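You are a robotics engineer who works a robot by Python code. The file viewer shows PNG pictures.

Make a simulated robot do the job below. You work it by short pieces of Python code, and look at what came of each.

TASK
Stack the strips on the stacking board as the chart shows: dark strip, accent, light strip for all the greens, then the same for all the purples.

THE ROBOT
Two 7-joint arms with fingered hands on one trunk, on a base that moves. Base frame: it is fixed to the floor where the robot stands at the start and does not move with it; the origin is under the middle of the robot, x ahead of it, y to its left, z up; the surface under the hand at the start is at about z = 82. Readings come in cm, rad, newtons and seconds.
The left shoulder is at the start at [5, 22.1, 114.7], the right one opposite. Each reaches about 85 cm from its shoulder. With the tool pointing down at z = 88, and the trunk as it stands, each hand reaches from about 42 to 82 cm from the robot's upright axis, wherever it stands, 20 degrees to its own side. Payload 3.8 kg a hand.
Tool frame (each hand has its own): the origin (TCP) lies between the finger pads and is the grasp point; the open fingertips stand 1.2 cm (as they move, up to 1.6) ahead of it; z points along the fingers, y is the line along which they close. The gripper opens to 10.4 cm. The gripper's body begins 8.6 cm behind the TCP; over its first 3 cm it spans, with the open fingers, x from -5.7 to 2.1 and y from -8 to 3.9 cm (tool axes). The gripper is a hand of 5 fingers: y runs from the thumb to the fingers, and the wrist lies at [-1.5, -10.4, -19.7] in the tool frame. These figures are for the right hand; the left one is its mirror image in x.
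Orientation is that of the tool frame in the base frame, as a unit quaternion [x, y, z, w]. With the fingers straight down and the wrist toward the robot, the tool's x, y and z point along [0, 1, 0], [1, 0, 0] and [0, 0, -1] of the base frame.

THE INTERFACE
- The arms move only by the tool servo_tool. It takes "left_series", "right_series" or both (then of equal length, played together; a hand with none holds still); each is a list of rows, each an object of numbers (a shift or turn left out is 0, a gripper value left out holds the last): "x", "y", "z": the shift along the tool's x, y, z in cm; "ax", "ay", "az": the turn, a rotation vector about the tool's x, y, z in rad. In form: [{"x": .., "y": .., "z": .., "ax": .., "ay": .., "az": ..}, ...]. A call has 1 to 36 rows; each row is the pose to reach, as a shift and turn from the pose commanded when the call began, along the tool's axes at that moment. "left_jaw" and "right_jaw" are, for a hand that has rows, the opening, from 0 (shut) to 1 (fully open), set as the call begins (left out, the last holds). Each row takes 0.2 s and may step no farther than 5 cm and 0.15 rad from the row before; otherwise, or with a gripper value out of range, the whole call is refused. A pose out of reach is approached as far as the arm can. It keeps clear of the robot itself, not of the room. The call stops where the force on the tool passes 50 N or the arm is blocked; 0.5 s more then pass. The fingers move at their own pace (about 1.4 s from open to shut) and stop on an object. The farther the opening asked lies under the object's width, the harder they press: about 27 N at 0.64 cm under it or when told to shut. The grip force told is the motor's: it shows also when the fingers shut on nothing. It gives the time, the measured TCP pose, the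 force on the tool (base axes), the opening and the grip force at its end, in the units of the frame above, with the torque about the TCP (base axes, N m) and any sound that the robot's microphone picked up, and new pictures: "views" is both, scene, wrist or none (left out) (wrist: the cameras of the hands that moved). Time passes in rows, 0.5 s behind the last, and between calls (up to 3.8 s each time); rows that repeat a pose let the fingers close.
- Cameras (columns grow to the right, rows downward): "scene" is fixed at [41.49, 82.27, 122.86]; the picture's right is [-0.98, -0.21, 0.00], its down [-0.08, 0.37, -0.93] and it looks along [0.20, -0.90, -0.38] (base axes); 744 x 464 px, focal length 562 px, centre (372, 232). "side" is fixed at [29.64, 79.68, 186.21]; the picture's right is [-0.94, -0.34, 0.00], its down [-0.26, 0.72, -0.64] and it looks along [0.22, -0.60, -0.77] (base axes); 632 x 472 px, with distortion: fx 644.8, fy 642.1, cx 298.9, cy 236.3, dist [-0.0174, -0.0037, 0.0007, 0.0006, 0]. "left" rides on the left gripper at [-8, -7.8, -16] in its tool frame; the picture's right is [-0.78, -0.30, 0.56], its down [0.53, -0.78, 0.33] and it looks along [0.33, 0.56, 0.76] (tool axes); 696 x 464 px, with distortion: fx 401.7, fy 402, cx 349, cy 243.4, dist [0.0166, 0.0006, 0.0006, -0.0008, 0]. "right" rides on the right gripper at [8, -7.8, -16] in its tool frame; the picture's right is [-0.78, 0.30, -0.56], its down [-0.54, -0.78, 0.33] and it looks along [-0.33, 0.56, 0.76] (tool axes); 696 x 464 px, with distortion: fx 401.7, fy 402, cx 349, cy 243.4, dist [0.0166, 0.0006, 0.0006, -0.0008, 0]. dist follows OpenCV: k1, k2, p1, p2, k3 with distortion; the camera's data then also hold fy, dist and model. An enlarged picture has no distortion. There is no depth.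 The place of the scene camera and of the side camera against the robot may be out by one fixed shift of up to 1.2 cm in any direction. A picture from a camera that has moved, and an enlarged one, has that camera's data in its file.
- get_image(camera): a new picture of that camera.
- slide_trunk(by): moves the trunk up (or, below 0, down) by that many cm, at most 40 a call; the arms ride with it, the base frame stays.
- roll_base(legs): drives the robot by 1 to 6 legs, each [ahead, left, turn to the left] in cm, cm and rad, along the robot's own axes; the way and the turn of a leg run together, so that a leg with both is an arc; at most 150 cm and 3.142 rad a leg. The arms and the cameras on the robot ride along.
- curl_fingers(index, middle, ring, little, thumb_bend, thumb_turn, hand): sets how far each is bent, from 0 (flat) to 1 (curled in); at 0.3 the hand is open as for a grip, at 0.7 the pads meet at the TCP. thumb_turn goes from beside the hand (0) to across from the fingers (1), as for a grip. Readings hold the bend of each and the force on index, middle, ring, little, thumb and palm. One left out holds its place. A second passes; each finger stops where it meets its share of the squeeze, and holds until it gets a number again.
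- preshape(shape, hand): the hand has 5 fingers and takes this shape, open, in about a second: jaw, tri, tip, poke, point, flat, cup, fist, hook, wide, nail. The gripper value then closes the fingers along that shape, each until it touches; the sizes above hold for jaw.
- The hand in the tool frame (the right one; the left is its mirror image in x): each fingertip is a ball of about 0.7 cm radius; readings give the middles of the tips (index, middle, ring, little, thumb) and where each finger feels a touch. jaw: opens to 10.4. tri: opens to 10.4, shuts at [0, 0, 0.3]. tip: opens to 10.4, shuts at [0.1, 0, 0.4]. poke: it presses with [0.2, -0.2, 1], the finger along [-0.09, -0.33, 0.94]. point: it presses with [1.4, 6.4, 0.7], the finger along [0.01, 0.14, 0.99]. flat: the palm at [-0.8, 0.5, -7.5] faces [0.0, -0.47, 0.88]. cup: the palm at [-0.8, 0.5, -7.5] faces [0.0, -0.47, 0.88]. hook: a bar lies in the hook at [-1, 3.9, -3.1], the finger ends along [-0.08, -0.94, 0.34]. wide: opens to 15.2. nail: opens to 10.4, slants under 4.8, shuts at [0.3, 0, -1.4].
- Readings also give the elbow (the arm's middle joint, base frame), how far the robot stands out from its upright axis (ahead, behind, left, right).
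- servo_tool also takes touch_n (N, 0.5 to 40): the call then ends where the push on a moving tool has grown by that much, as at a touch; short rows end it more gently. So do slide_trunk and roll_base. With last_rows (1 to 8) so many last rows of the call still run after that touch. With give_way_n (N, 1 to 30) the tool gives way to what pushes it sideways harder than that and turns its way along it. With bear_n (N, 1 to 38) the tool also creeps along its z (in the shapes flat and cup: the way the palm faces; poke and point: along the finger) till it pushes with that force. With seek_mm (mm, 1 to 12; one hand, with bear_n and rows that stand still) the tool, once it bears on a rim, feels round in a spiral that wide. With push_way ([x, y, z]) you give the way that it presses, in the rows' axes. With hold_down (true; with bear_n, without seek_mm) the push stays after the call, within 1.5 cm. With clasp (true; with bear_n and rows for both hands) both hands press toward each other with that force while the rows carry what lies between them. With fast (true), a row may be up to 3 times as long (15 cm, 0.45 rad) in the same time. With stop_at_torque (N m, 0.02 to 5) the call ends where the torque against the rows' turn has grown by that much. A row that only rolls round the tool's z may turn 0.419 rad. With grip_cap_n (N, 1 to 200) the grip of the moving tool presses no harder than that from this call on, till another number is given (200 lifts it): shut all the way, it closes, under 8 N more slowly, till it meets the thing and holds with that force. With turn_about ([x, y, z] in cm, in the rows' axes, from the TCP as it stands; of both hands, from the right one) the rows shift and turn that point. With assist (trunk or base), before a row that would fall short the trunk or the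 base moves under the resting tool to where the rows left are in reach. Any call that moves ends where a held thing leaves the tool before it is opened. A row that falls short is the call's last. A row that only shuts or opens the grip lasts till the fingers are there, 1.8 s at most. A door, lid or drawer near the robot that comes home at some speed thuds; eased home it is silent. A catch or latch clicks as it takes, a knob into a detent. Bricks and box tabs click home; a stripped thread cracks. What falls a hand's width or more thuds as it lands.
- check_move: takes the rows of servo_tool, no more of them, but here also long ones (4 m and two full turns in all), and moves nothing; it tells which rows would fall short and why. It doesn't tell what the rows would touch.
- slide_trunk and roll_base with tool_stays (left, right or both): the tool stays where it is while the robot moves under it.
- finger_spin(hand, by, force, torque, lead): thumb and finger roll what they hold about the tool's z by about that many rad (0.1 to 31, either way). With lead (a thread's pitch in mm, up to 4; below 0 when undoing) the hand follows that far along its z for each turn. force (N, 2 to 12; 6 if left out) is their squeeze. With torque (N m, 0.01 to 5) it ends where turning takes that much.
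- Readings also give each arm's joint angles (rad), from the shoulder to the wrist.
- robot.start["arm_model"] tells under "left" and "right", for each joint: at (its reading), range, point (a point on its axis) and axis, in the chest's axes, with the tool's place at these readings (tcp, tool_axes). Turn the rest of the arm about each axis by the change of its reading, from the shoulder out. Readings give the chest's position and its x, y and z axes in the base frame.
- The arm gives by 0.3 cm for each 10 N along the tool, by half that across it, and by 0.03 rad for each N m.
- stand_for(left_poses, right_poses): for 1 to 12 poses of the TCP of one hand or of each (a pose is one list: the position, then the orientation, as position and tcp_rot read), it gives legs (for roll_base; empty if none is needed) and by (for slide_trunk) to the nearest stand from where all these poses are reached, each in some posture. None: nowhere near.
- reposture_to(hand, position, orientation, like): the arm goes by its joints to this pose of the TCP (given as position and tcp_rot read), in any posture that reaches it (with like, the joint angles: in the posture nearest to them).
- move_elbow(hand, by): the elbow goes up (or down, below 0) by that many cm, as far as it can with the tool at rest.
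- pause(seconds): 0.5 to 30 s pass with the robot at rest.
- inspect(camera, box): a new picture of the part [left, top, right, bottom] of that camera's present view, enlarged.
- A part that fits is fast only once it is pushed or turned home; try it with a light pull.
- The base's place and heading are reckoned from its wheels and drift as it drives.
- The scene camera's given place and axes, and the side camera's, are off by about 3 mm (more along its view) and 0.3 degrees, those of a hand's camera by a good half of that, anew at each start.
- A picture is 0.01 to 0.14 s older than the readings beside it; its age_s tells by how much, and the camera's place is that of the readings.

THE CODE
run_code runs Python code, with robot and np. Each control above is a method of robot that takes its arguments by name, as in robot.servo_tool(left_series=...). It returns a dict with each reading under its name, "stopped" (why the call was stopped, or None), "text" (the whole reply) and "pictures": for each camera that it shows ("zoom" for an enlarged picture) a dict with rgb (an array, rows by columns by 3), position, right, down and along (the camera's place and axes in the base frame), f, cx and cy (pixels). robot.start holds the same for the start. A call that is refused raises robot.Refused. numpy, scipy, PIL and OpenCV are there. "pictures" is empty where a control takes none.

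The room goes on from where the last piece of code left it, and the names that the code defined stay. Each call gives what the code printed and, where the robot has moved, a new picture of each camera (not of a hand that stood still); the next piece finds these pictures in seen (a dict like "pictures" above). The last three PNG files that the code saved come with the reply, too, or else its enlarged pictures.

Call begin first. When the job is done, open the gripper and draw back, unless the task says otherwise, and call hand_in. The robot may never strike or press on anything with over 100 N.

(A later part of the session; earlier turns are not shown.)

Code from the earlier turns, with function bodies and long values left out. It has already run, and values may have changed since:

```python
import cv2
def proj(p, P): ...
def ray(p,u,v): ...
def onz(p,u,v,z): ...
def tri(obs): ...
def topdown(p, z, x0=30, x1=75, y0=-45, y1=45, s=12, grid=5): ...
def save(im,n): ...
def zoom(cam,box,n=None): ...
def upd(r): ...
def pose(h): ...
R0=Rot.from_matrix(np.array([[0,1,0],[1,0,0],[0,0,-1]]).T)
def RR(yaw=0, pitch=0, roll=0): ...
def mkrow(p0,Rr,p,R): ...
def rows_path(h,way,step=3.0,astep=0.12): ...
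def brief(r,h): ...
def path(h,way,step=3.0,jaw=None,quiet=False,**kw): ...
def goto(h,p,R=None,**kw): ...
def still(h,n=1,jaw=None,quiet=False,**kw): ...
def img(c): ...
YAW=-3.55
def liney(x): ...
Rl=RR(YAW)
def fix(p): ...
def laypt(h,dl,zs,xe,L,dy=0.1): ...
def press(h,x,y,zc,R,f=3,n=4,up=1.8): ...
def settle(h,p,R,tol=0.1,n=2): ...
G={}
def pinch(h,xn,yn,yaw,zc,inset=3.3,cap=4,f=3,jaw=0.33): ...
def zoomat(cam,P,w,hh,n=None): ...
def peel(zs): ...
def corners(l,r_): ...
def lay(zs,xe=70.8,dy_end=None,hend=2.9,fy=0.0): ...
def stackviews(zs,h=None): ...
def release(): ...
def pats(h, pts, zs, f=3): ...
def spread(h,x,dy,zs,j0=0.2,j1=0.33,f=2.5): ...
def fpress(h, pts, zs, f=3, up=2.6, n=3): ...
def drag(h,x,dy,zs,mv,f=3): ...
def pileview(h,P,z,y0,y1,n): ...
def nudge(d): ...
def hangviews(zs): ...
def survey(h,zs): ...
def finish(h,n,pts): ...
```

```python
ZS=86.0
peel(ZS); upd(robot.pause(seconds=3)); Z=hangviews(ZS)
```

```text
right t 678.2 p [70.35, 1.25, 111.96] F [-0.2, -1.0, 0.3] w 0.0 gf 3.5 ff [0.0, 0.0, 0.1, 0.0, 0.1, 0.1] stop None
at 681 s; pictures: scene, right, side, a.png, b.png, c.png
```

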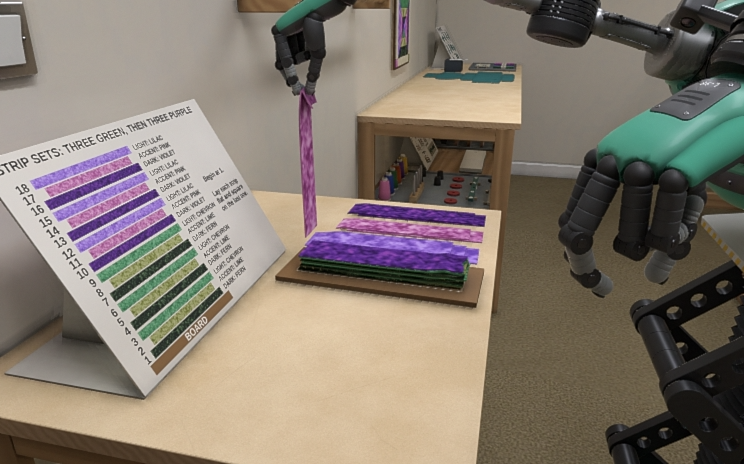

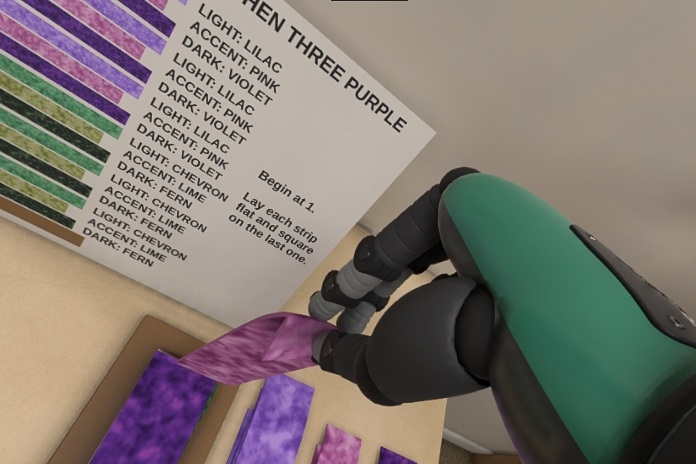

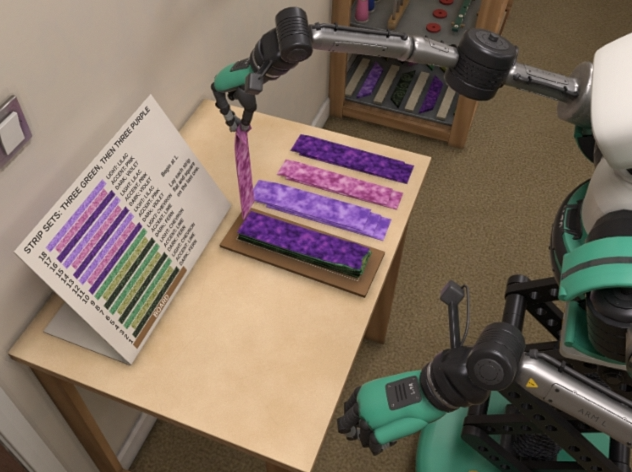

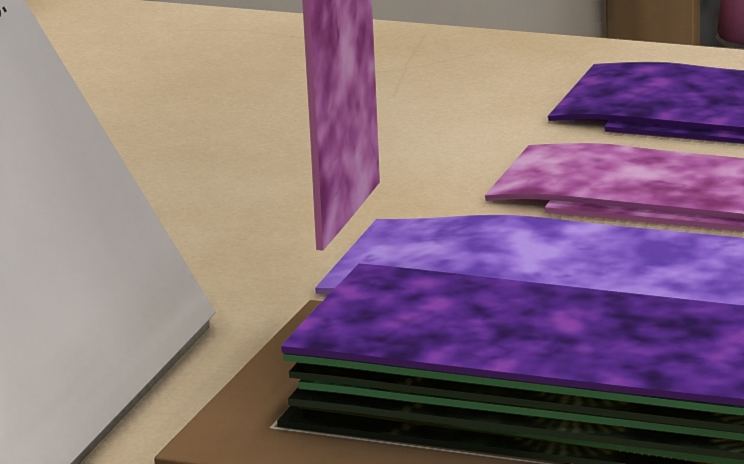

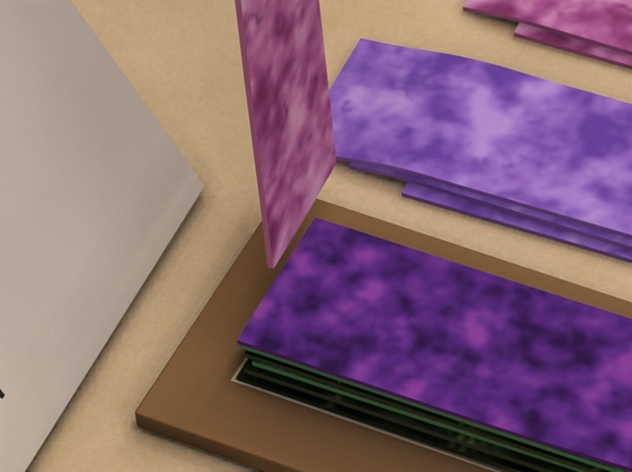

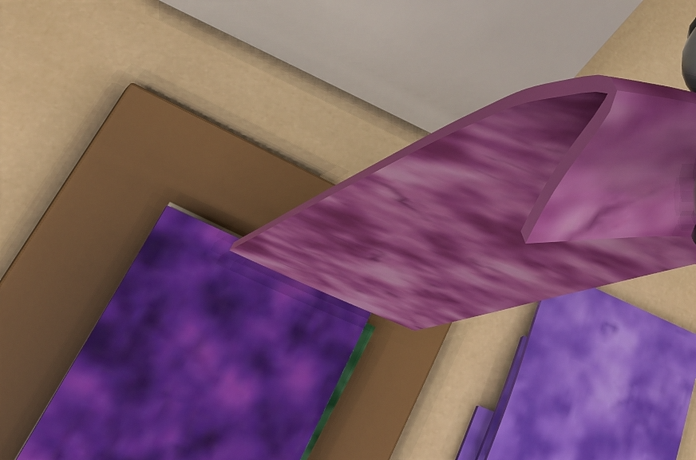

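```python
corners([(322,251),(273,268),(230,250)],[(380,182),(336,163),(416,329)])
print(tri([(Z["a"],282,347),(Z["b"],238,342),(Z["c"],167,206)]))
lay(ZS+0.05,xe=70.6,fy=0.2,hend=3.5,dy_end=G["dy"]+0.25); stackviews(ZS+0.15)
```

```text
[69.81  3.28 88.49] [array([ 4.7, -2.7]), array([-3. ,  4.1]), array([ 3.9, -1.4])]
[69.67 -2.07 88.59] [array([ 6.2, -1.6]), array([-3.9,  3.1]), array([ 3.2, -2.1])]
mid-tcp [ -0.61  -0.65 -23.42] yaw -1.5 width 5.36
(array([70.64,  4.92, 86.01]), [array([ 3.7, -1.8]), array([-2.9,  2.6]), array([ 2.3, -0.1])])
right t 692.0 p [50.15, 2.92, 90.52] F [-0.4, 0.0, -0.4] w 0.0 gf 3.5 ff [0.0, 0.1, 0.1, 0.0, 0.0, 0.0] stop None
at 692 s; pictures: scene, right, side, a.png, b.png
```

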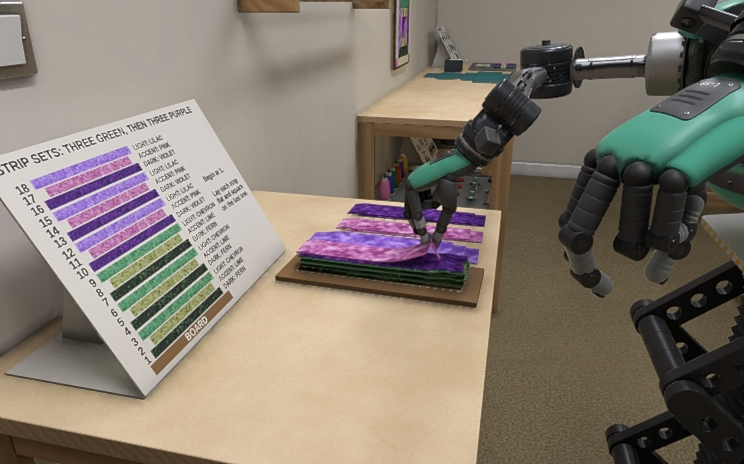

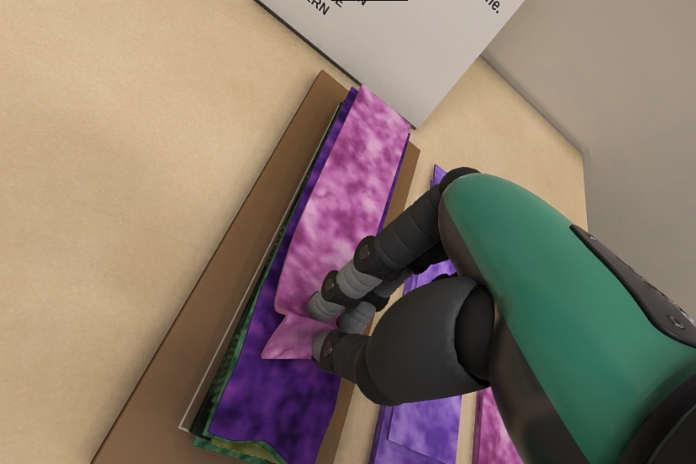

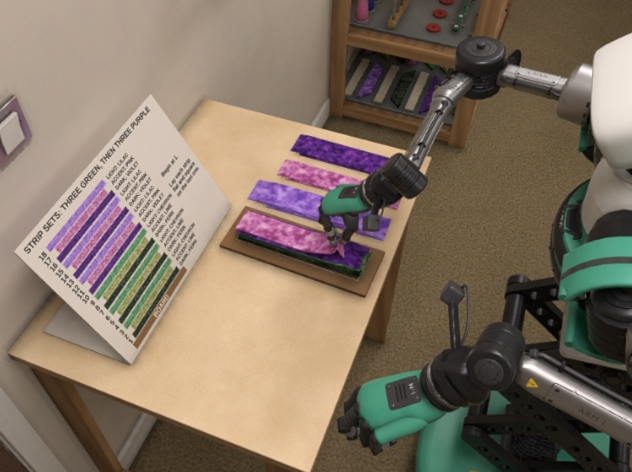

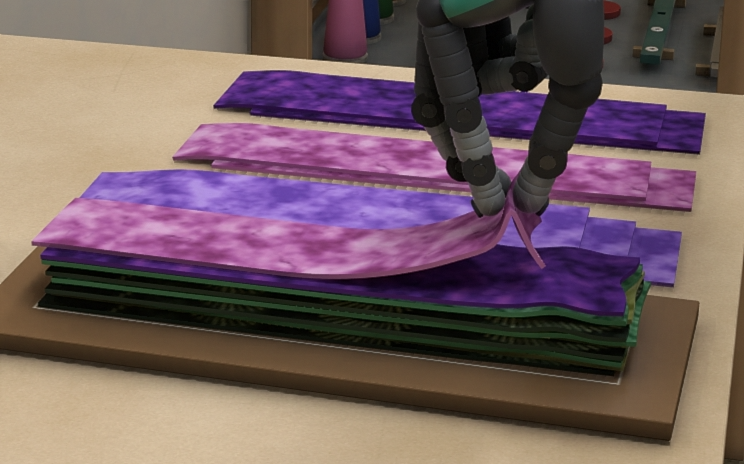

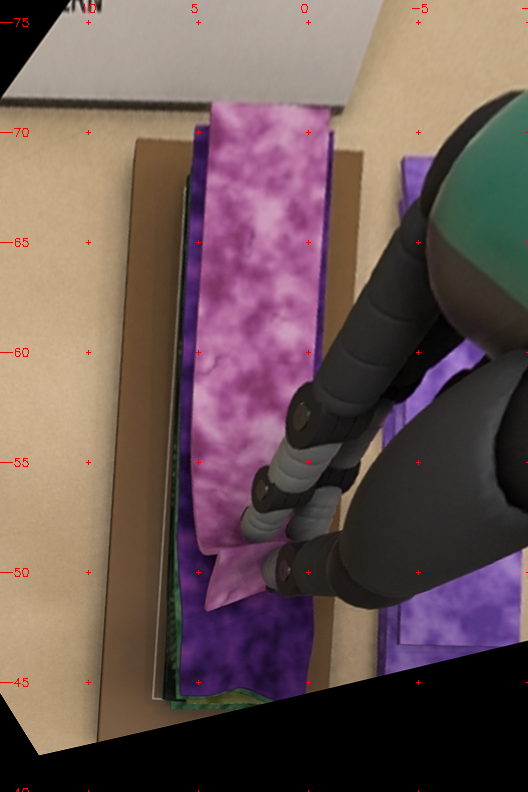

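```python
nudge((-0.6,-0.2,-0.25)); release()
zoomat("scene",(58,2,86),220,130,"a.png")
zoomat("scene",(48.5,2.5,86),110,70,"c.png")
```

```text
right t 693.1 p [49.49, 2.76, 90.26] F [-0.3, -0.5, -0.6] w 0.0 gf 3.1 ff [0.0, 0.1, 0.1, 0.0, 0.0, 0.0] stop None
right t 695.1 p [49.5, 2.76, 90.23] F [0.3, -1.6, -0.5] w 3.51 gf 0.0 ff [0.1, 0.0, 0.0, 0.0, 0.0, 0.1] stop None
at 696 s; pictures: scene, right, side, a.png, c.png
```

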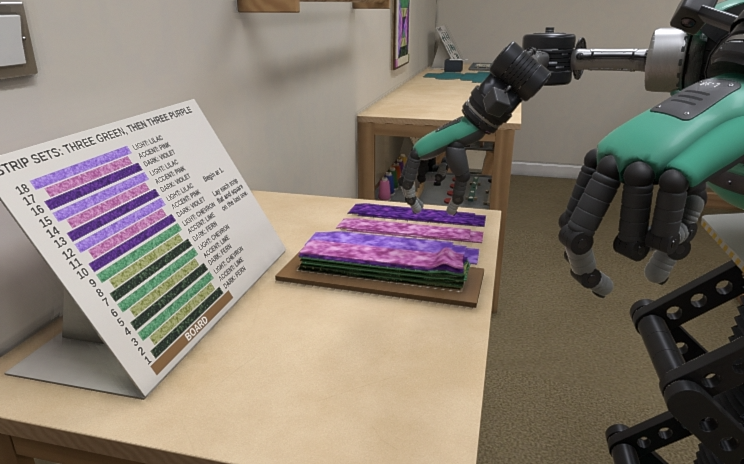

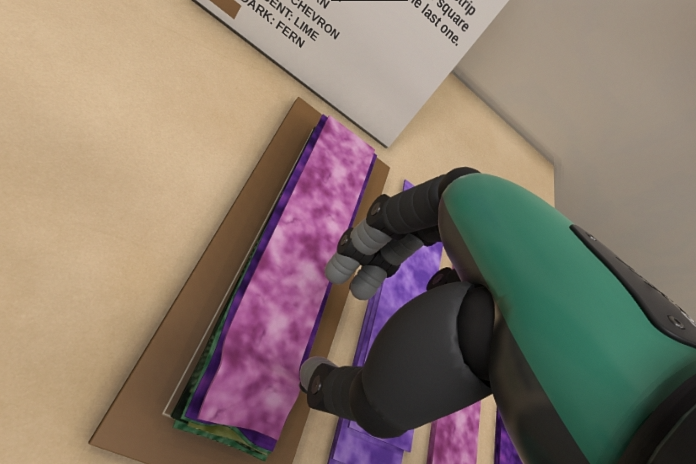

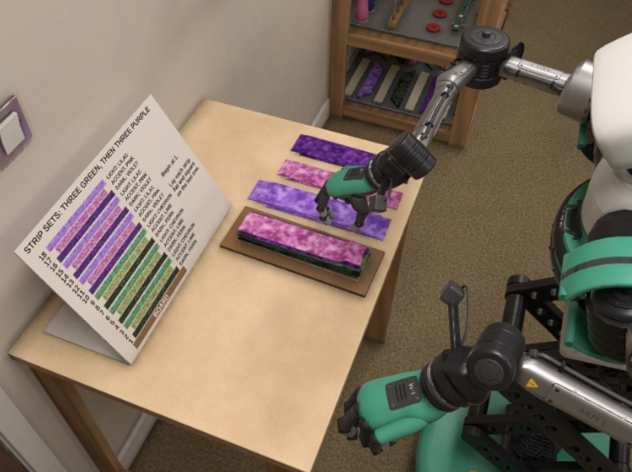

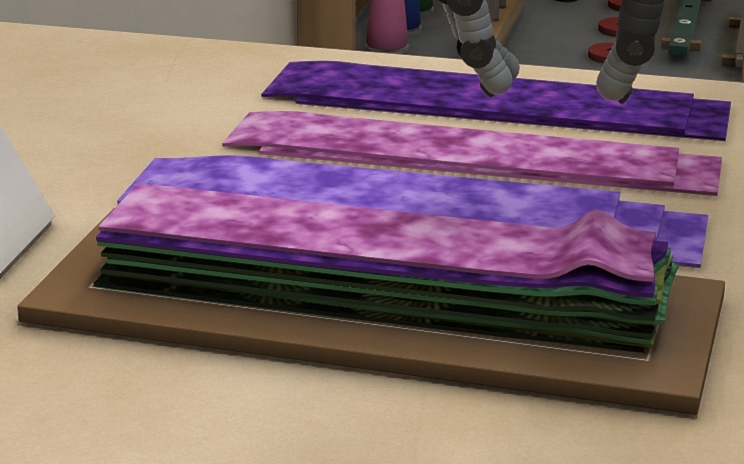

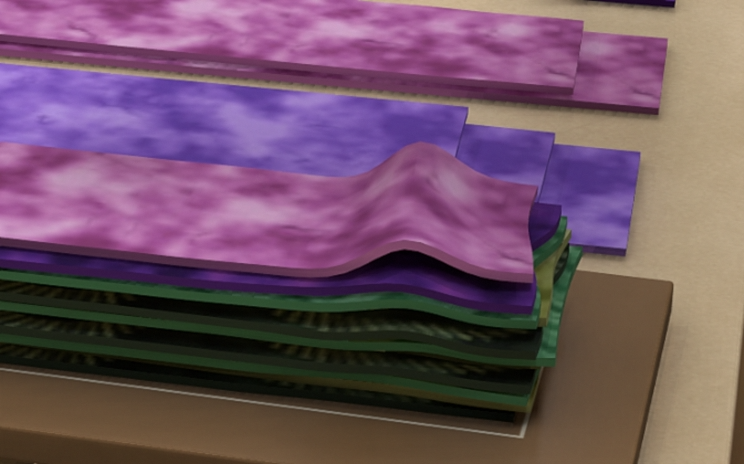

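```python
finish("right",11,((47.5,0.1),(47.3,-1.0),(47.3,1.3)))
```

```text
right t 700.8 p [41.62, 2.75, 86.76] F [0.6, 0.7, 1.2] w 9.84 gf 0.1 ff [0.0, 0.0, 0.0, 0.1, 0.0, 0.1] stop None
right t 704.8 p [41.59, 1.72, 86.93] F [-0.8, -0.4, 1.9] w 9.84 gf 0.1 ff [0.0, 0.0, 0.0, 0.0, 0.0, 0.0] stop None
right t 709.4 p [41.27, 4.09, 86.75] F [1.0, 0.1, 1.8] w 9.83 gf 0.1 ff [0.1, 0.0, 0.0, 0.1, 0.1, 0.0] stop None
at 714 s; pictures: scene, right, side, b.png, a.png, c.png
```

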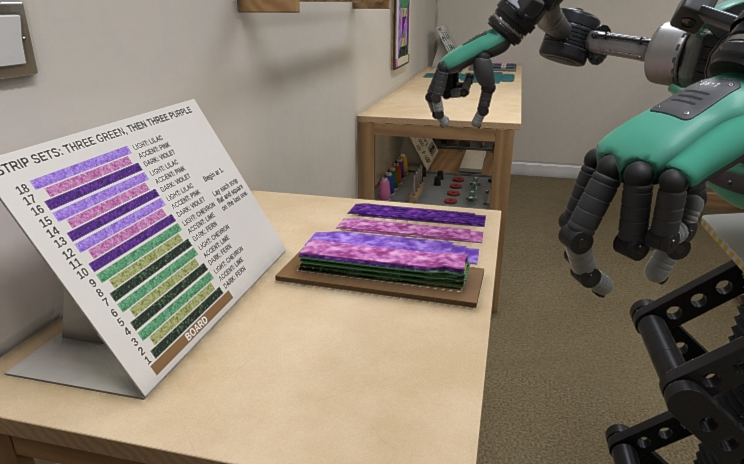

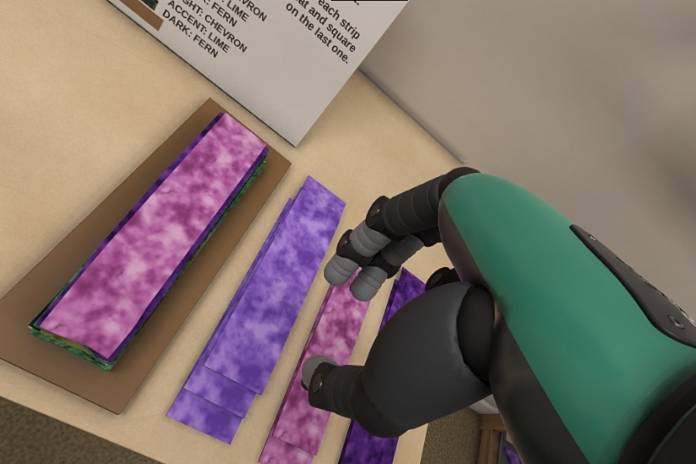

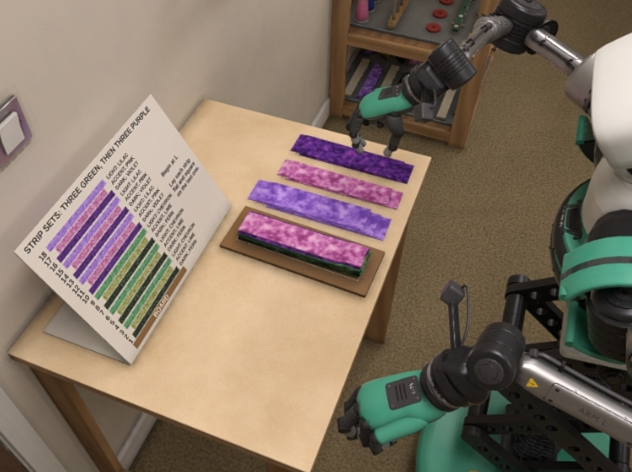

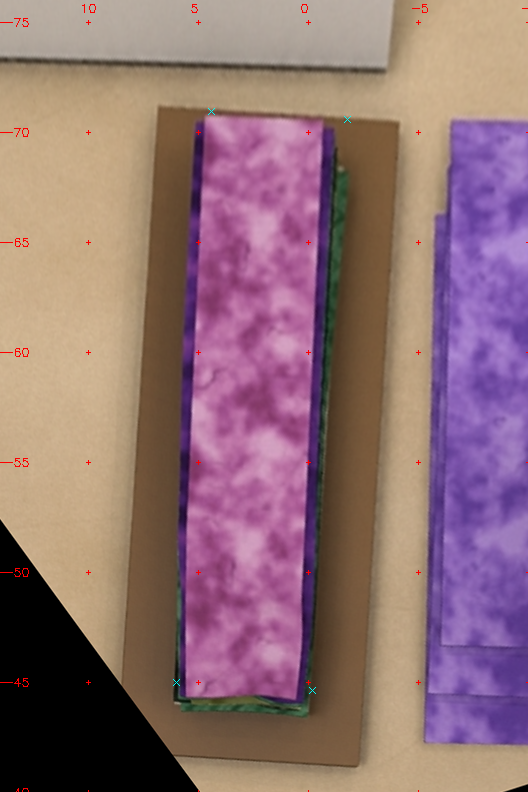

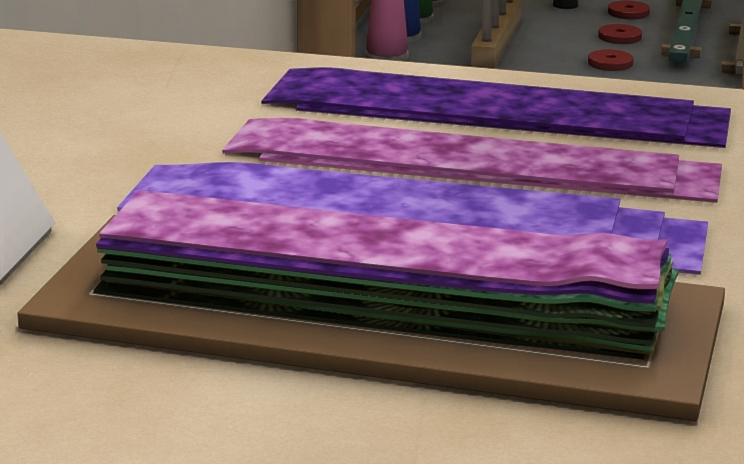

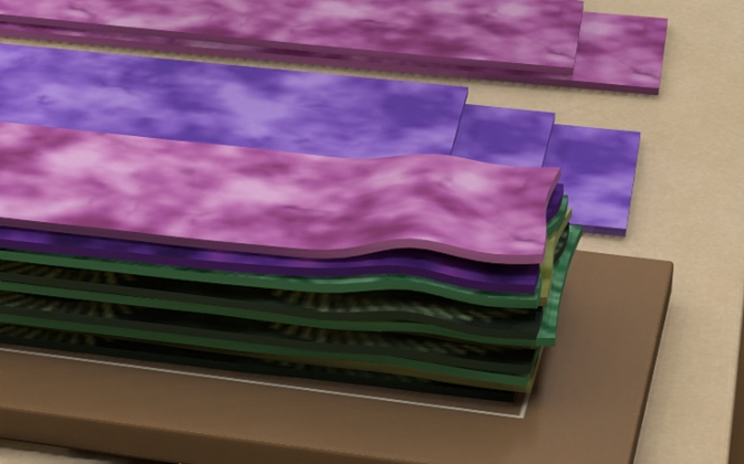

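```python
goto("right",(49,-10,98),R0,quiet=True)
pinch("right",47.35,-10.0,-1.5,83.87,inset=3.2,cap=3)
zoomat("scene",(54,-10,87),170,106,"a.png")
zoom("right",[140,260,400,440],"b.png")
```

```text
right t 719.9 p [50.59, -10.02, 83.99] F [-1.9, -1.5, 3.1] w 3.44 gf 0.0 ff [0.0, 0.0, 0.0, 0.0, 0.0, 0.0] stop None
right t 722.4 p [50.58, -10.0, 83.95] F [0.8, 0.0, 3.0] w 0.0 gf 2.6 ff [0.0, 0.0, 0.0, 0.0, 0.0, 0.0] stop None
inset 3.23 dy 0.08 [[0.95, 0.25, 0.44], [-0.94, 0.36, 0.36], [-2.57, -0.66, -5.95], [-3.59, -0.76, -6.57], [0.02, -1.12, 0.44]]
right t 724.2 p [51.02, -10.0, 87.85] F [-0.1, -0.2, -0.6] w 0.0 gf 2.9 ff [0.0, 0.1, 0.0, 0.0, 0.1, 0.1] stop None
at 724 s; pictures: scene, right, side, a.png, b.png
```

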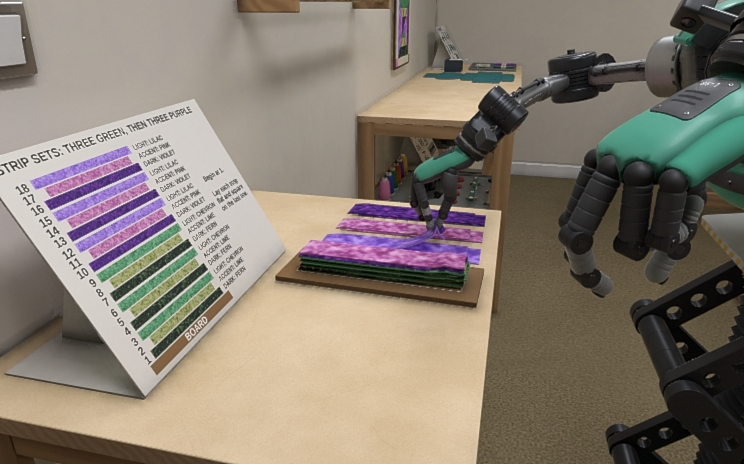

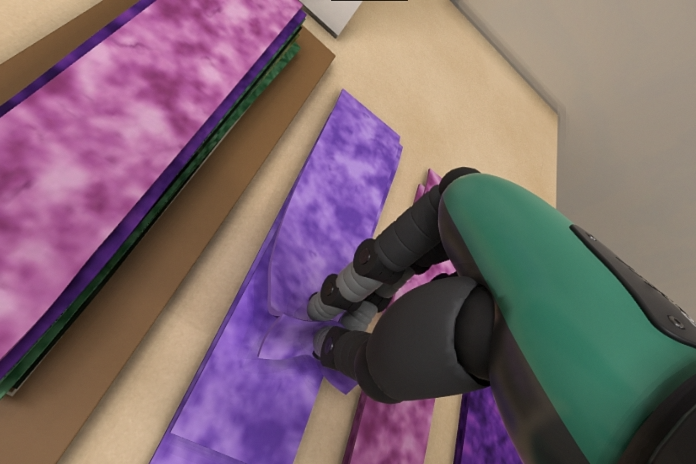

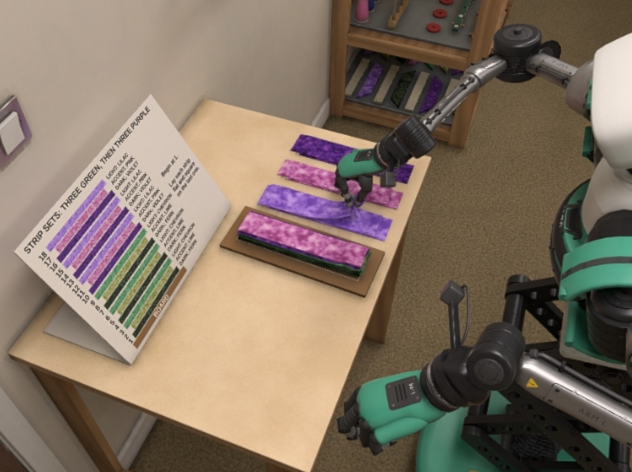

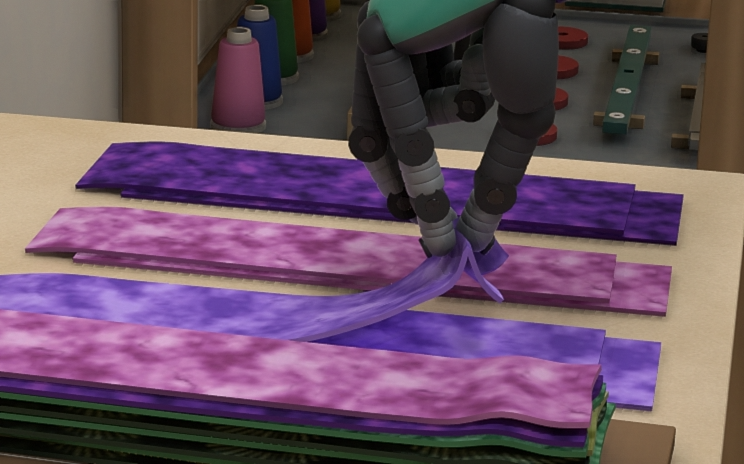

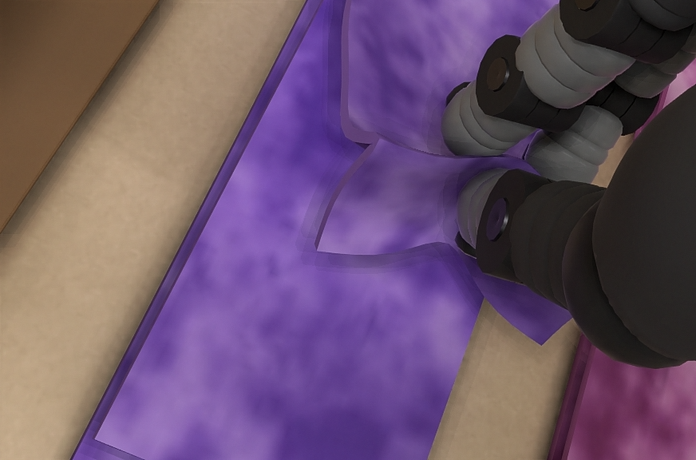

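```python
ZS=86.3
peel(ZS); upd(robot.pause(seconds=3)); Z=hangviews(ZS)
```

```text
right t 735.8 p [70.16, 1.28, 112.26] F [0.1, -0.9, -0.8] w 0.0 gf 3.3 ff [0.1, 0.0, 0.1, 0.0, 0.0, 0.1] stop None
at 739 s; pictures: scene, right, side, a.png, b.png, c.png
```

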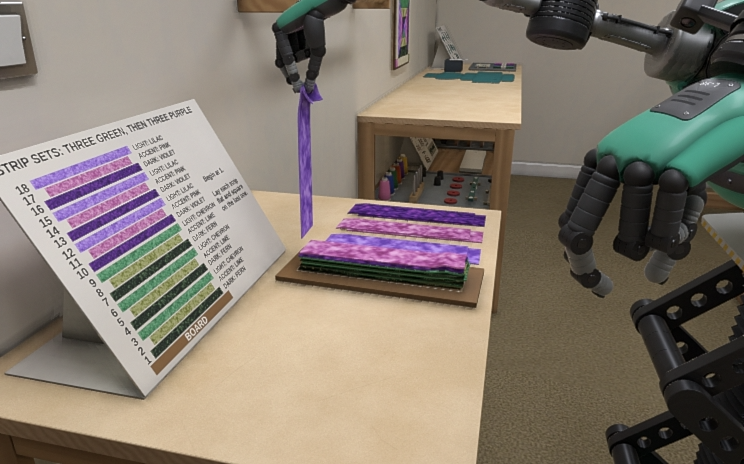

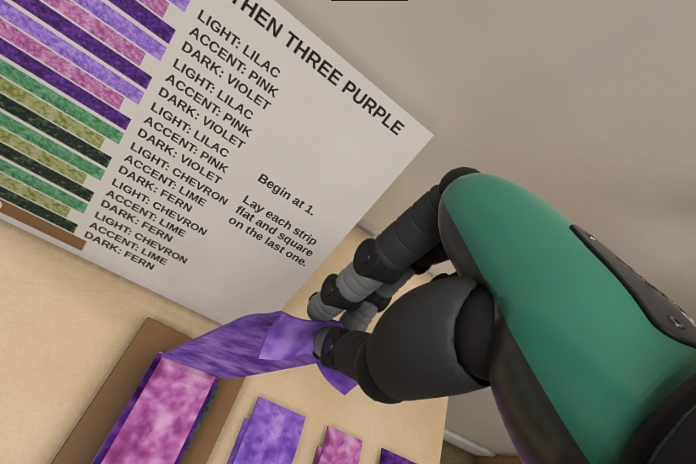

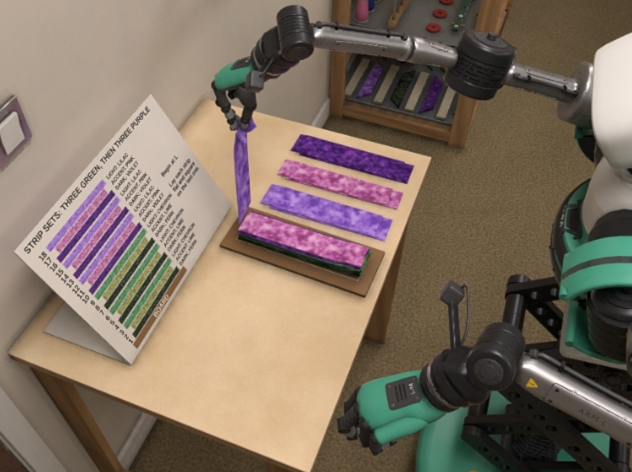

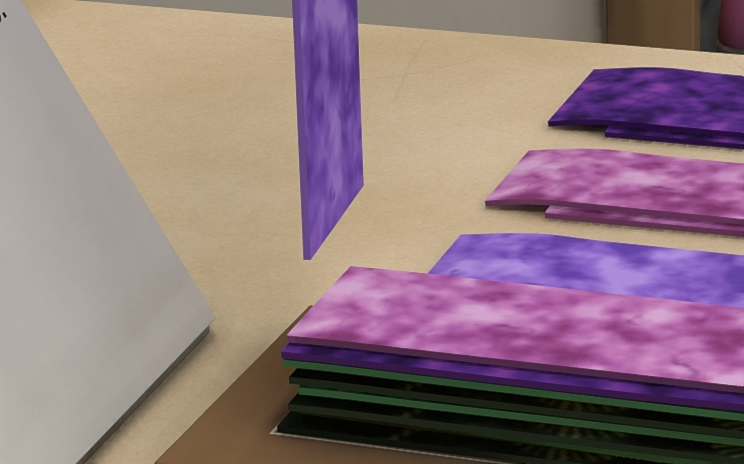

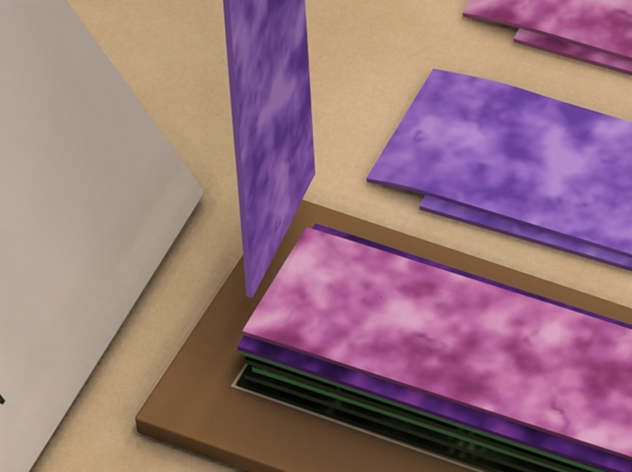

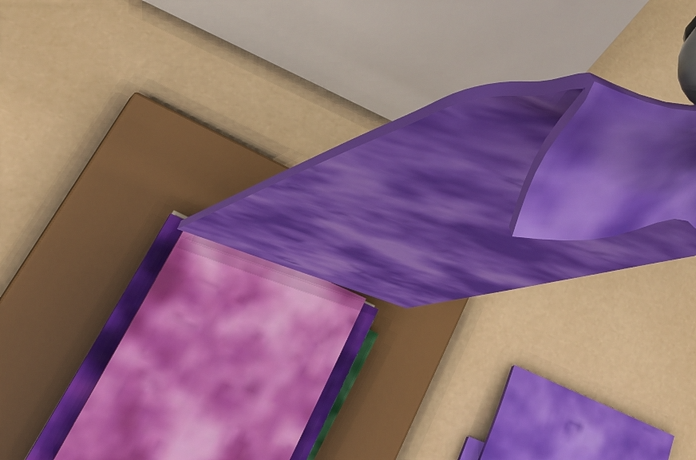

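```python
corners([(311,260),(252,298),(179,229)],[(364,184),(315,173),(409,308)])
lay(ZS+0.05,xe=70.5,fy=-0.2,hend=3.5,dy_end=G["dy"]+0.0); stackviews(ZS+0.1)
```

```text
[69.8   4.9  89.03] [array([-2.7, -2.2]), array([-1.1,  2.6]), array([0.8, 4.9])]
[70.15 -1.46 88.89] [array([ 0.9, -1. ]), array([-2.3,  1.7]), array([1. , 2.3])]
mid-tcp [ -0.18   0.45 -23.3 ] yaw 3.1 width 6.37
right t 750.0 p [50.37, 2.19, 90.67] F [0.3, 1.2, 0.2] w 0.0 gf 3.5 ff [0.0, 0.0, 0.1, 0.0, 0.0, 0.1] stop None
at 750 s; pictures: scene, right, side, a.png, b.png
```

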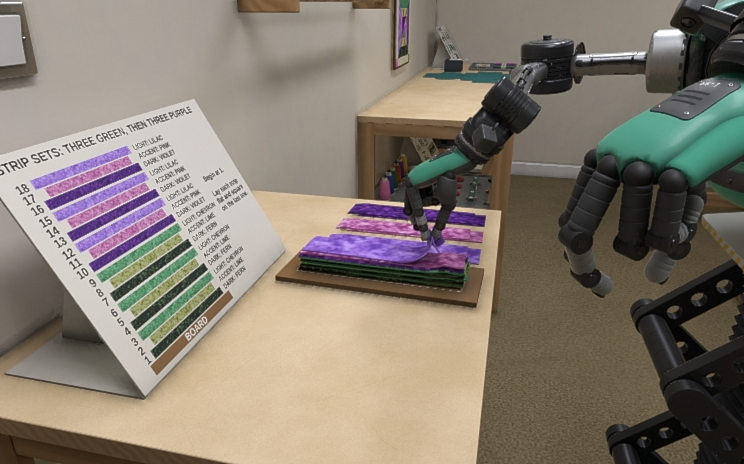

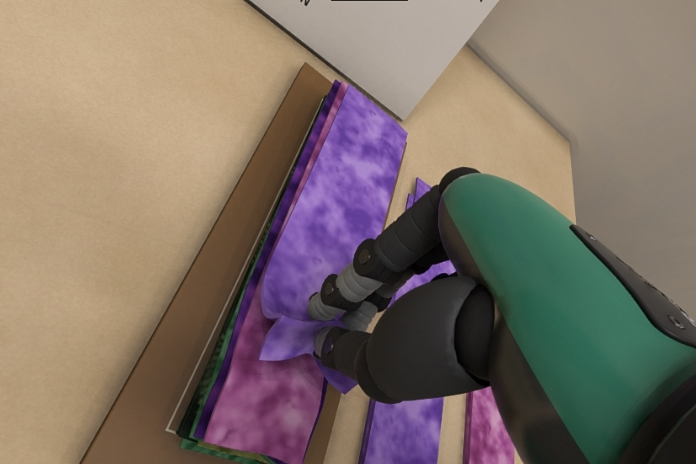

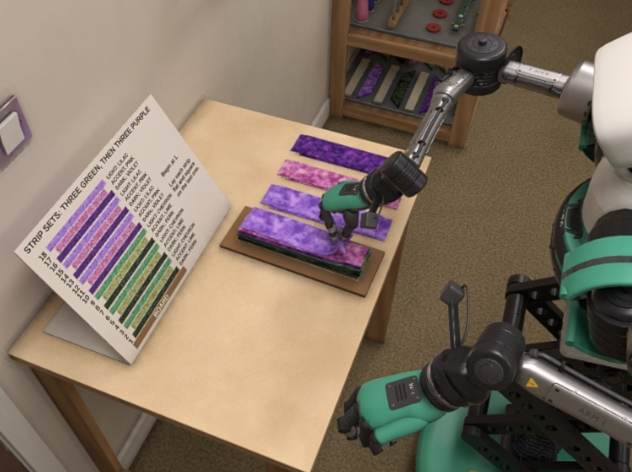

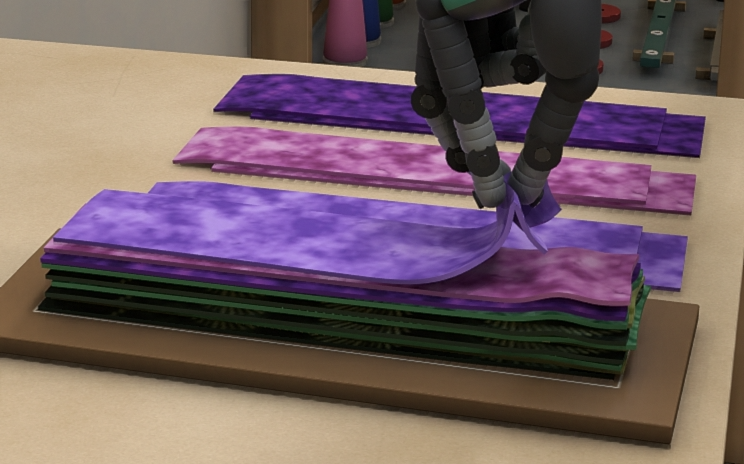

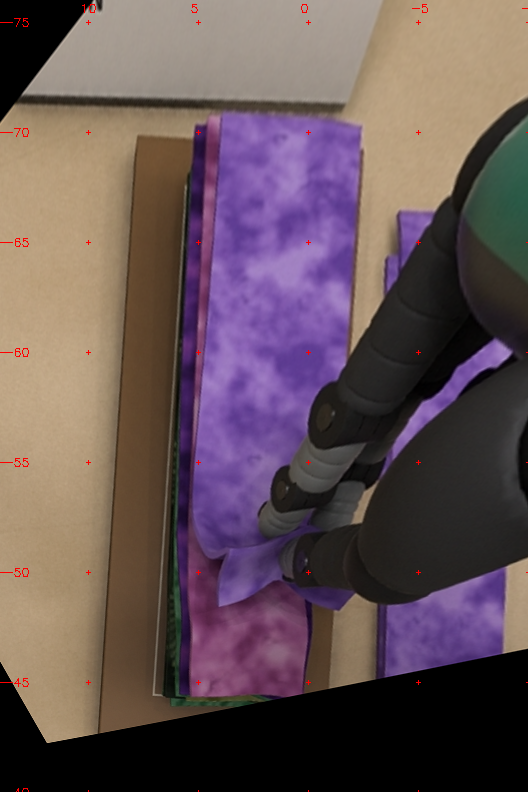

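```python
def unlay(xe=70.5):
    h=G["h"]; L=G["L"]; zs=G["zs"]; p,R=pose(h); dy=p[1]-liney(p[0])
    path(h,[(laypt(hh,dl,zs,xe,L,dy=dy),R,1.2) for hh,dl in [(6,1.7),(10,2.1),(16,2.3),(L-2.9,2.0),(L+0.5,1.5),(L+2.3,1.0)]],quiet=True)
    goto(h,(70.3,liney(70.3)+G["dy"],zs+26),Rl,step=0.5,quiet=True)
    upd(robot.pause(seconds=3))
unlay(); Z=hangviews(ZS)
```

```text
at 761 s; pictures: scene, right, side, a.png, b.png, c.png
```

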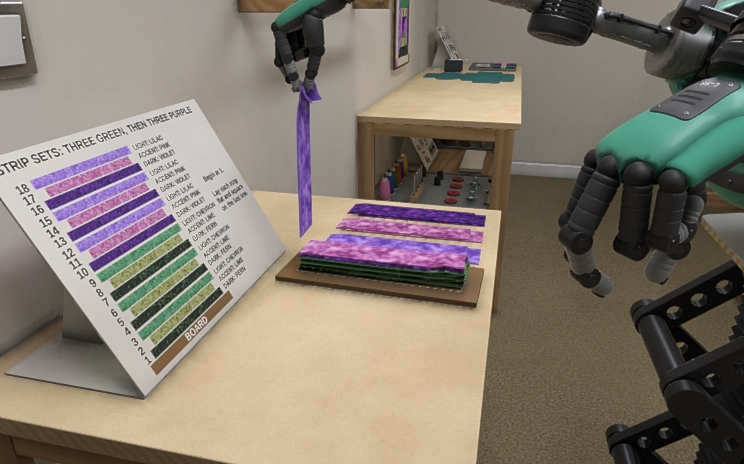

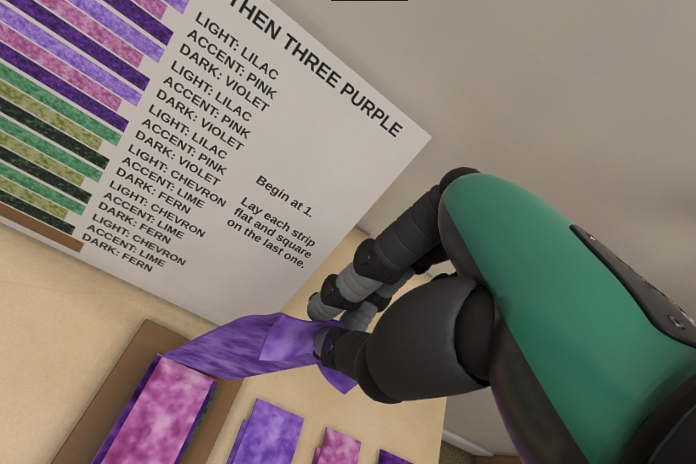

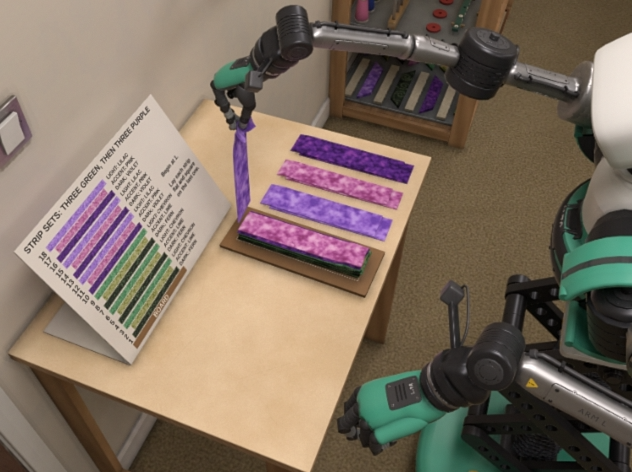

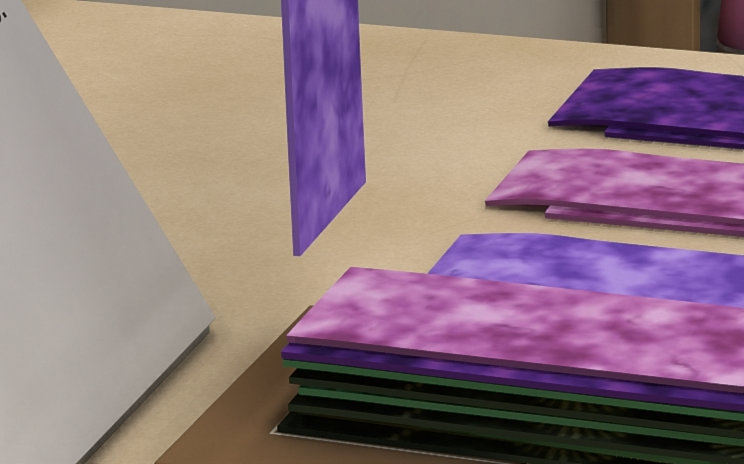

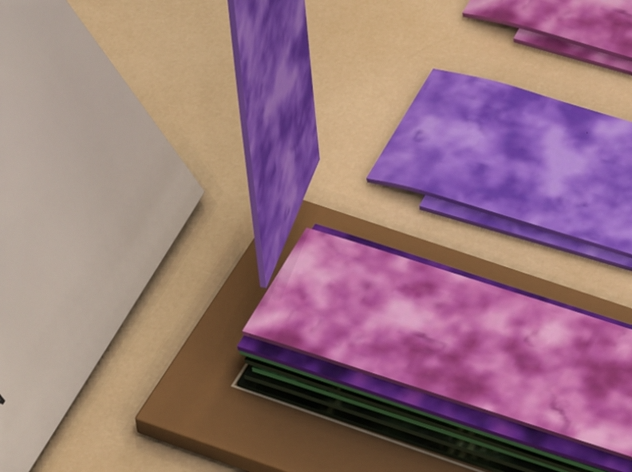

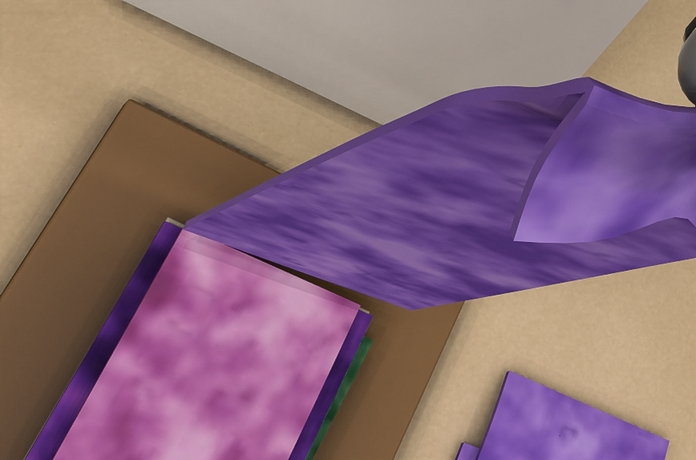

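```python
upd(robot.pause(seconds=4))
lay(ZS+0.05,xe=70.6,fy=0.4,hend=3.5,dy_end=G["dy"]+0.2); stackviews(ZS+0.1)
```

```text
right t 776.3 p [50.34, 2.53, 90.56] F [0.5, 0.6, 0.9] w 0.0 gf 3.0 ff [0.1, 0.0, 0.1, 0.0, 0.0, 0.0] stop None
at 776 s; pictures: scene, right, side, a.png, b.png
```

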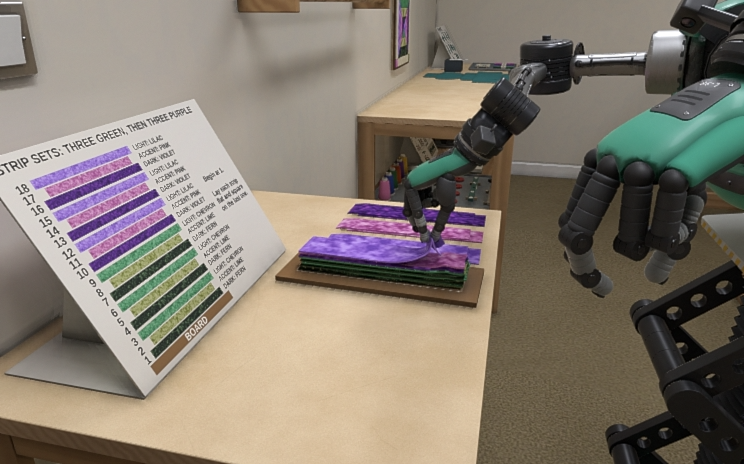

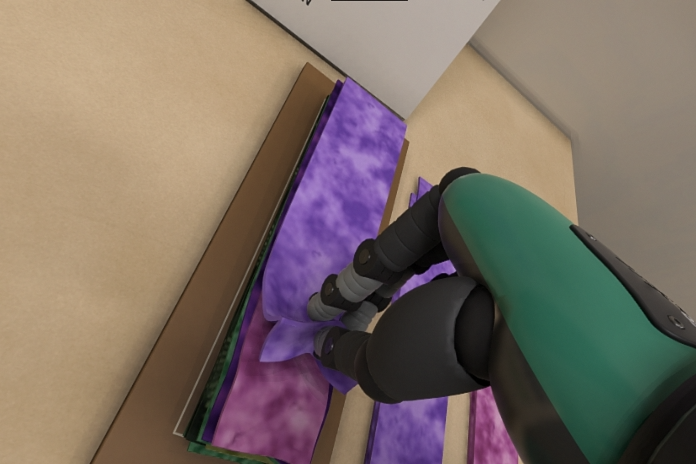

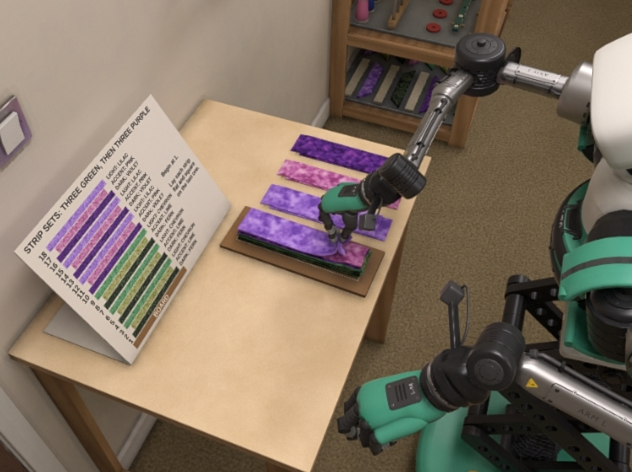

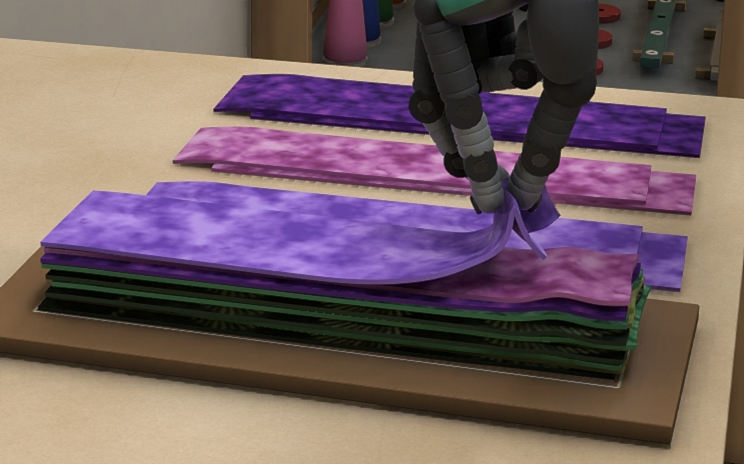

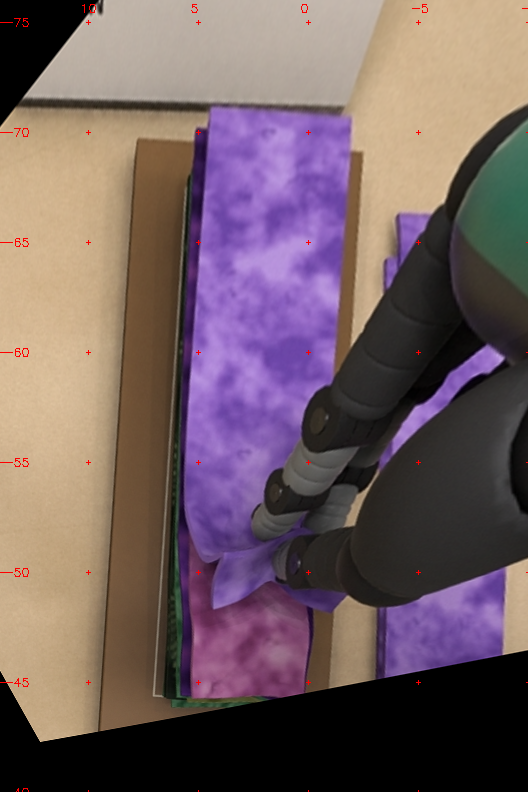

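```python
release()
zoomat("scene",(58,2,86),220,130,"a.png")
zoomat("scene",(48.5,2.5,86),110,70,"c.png")
```

```text
right t 778.3 p [50.32, 2.53, 90.54] F [-0.2, 0.3, 0.2] w 3.67 gf 0.0 ff [0.0, 0.0, 0.1, 0.1, 0.0, 0.1] stop None
at 779 s; pictures: scene, right, side, a.png, c.png
```

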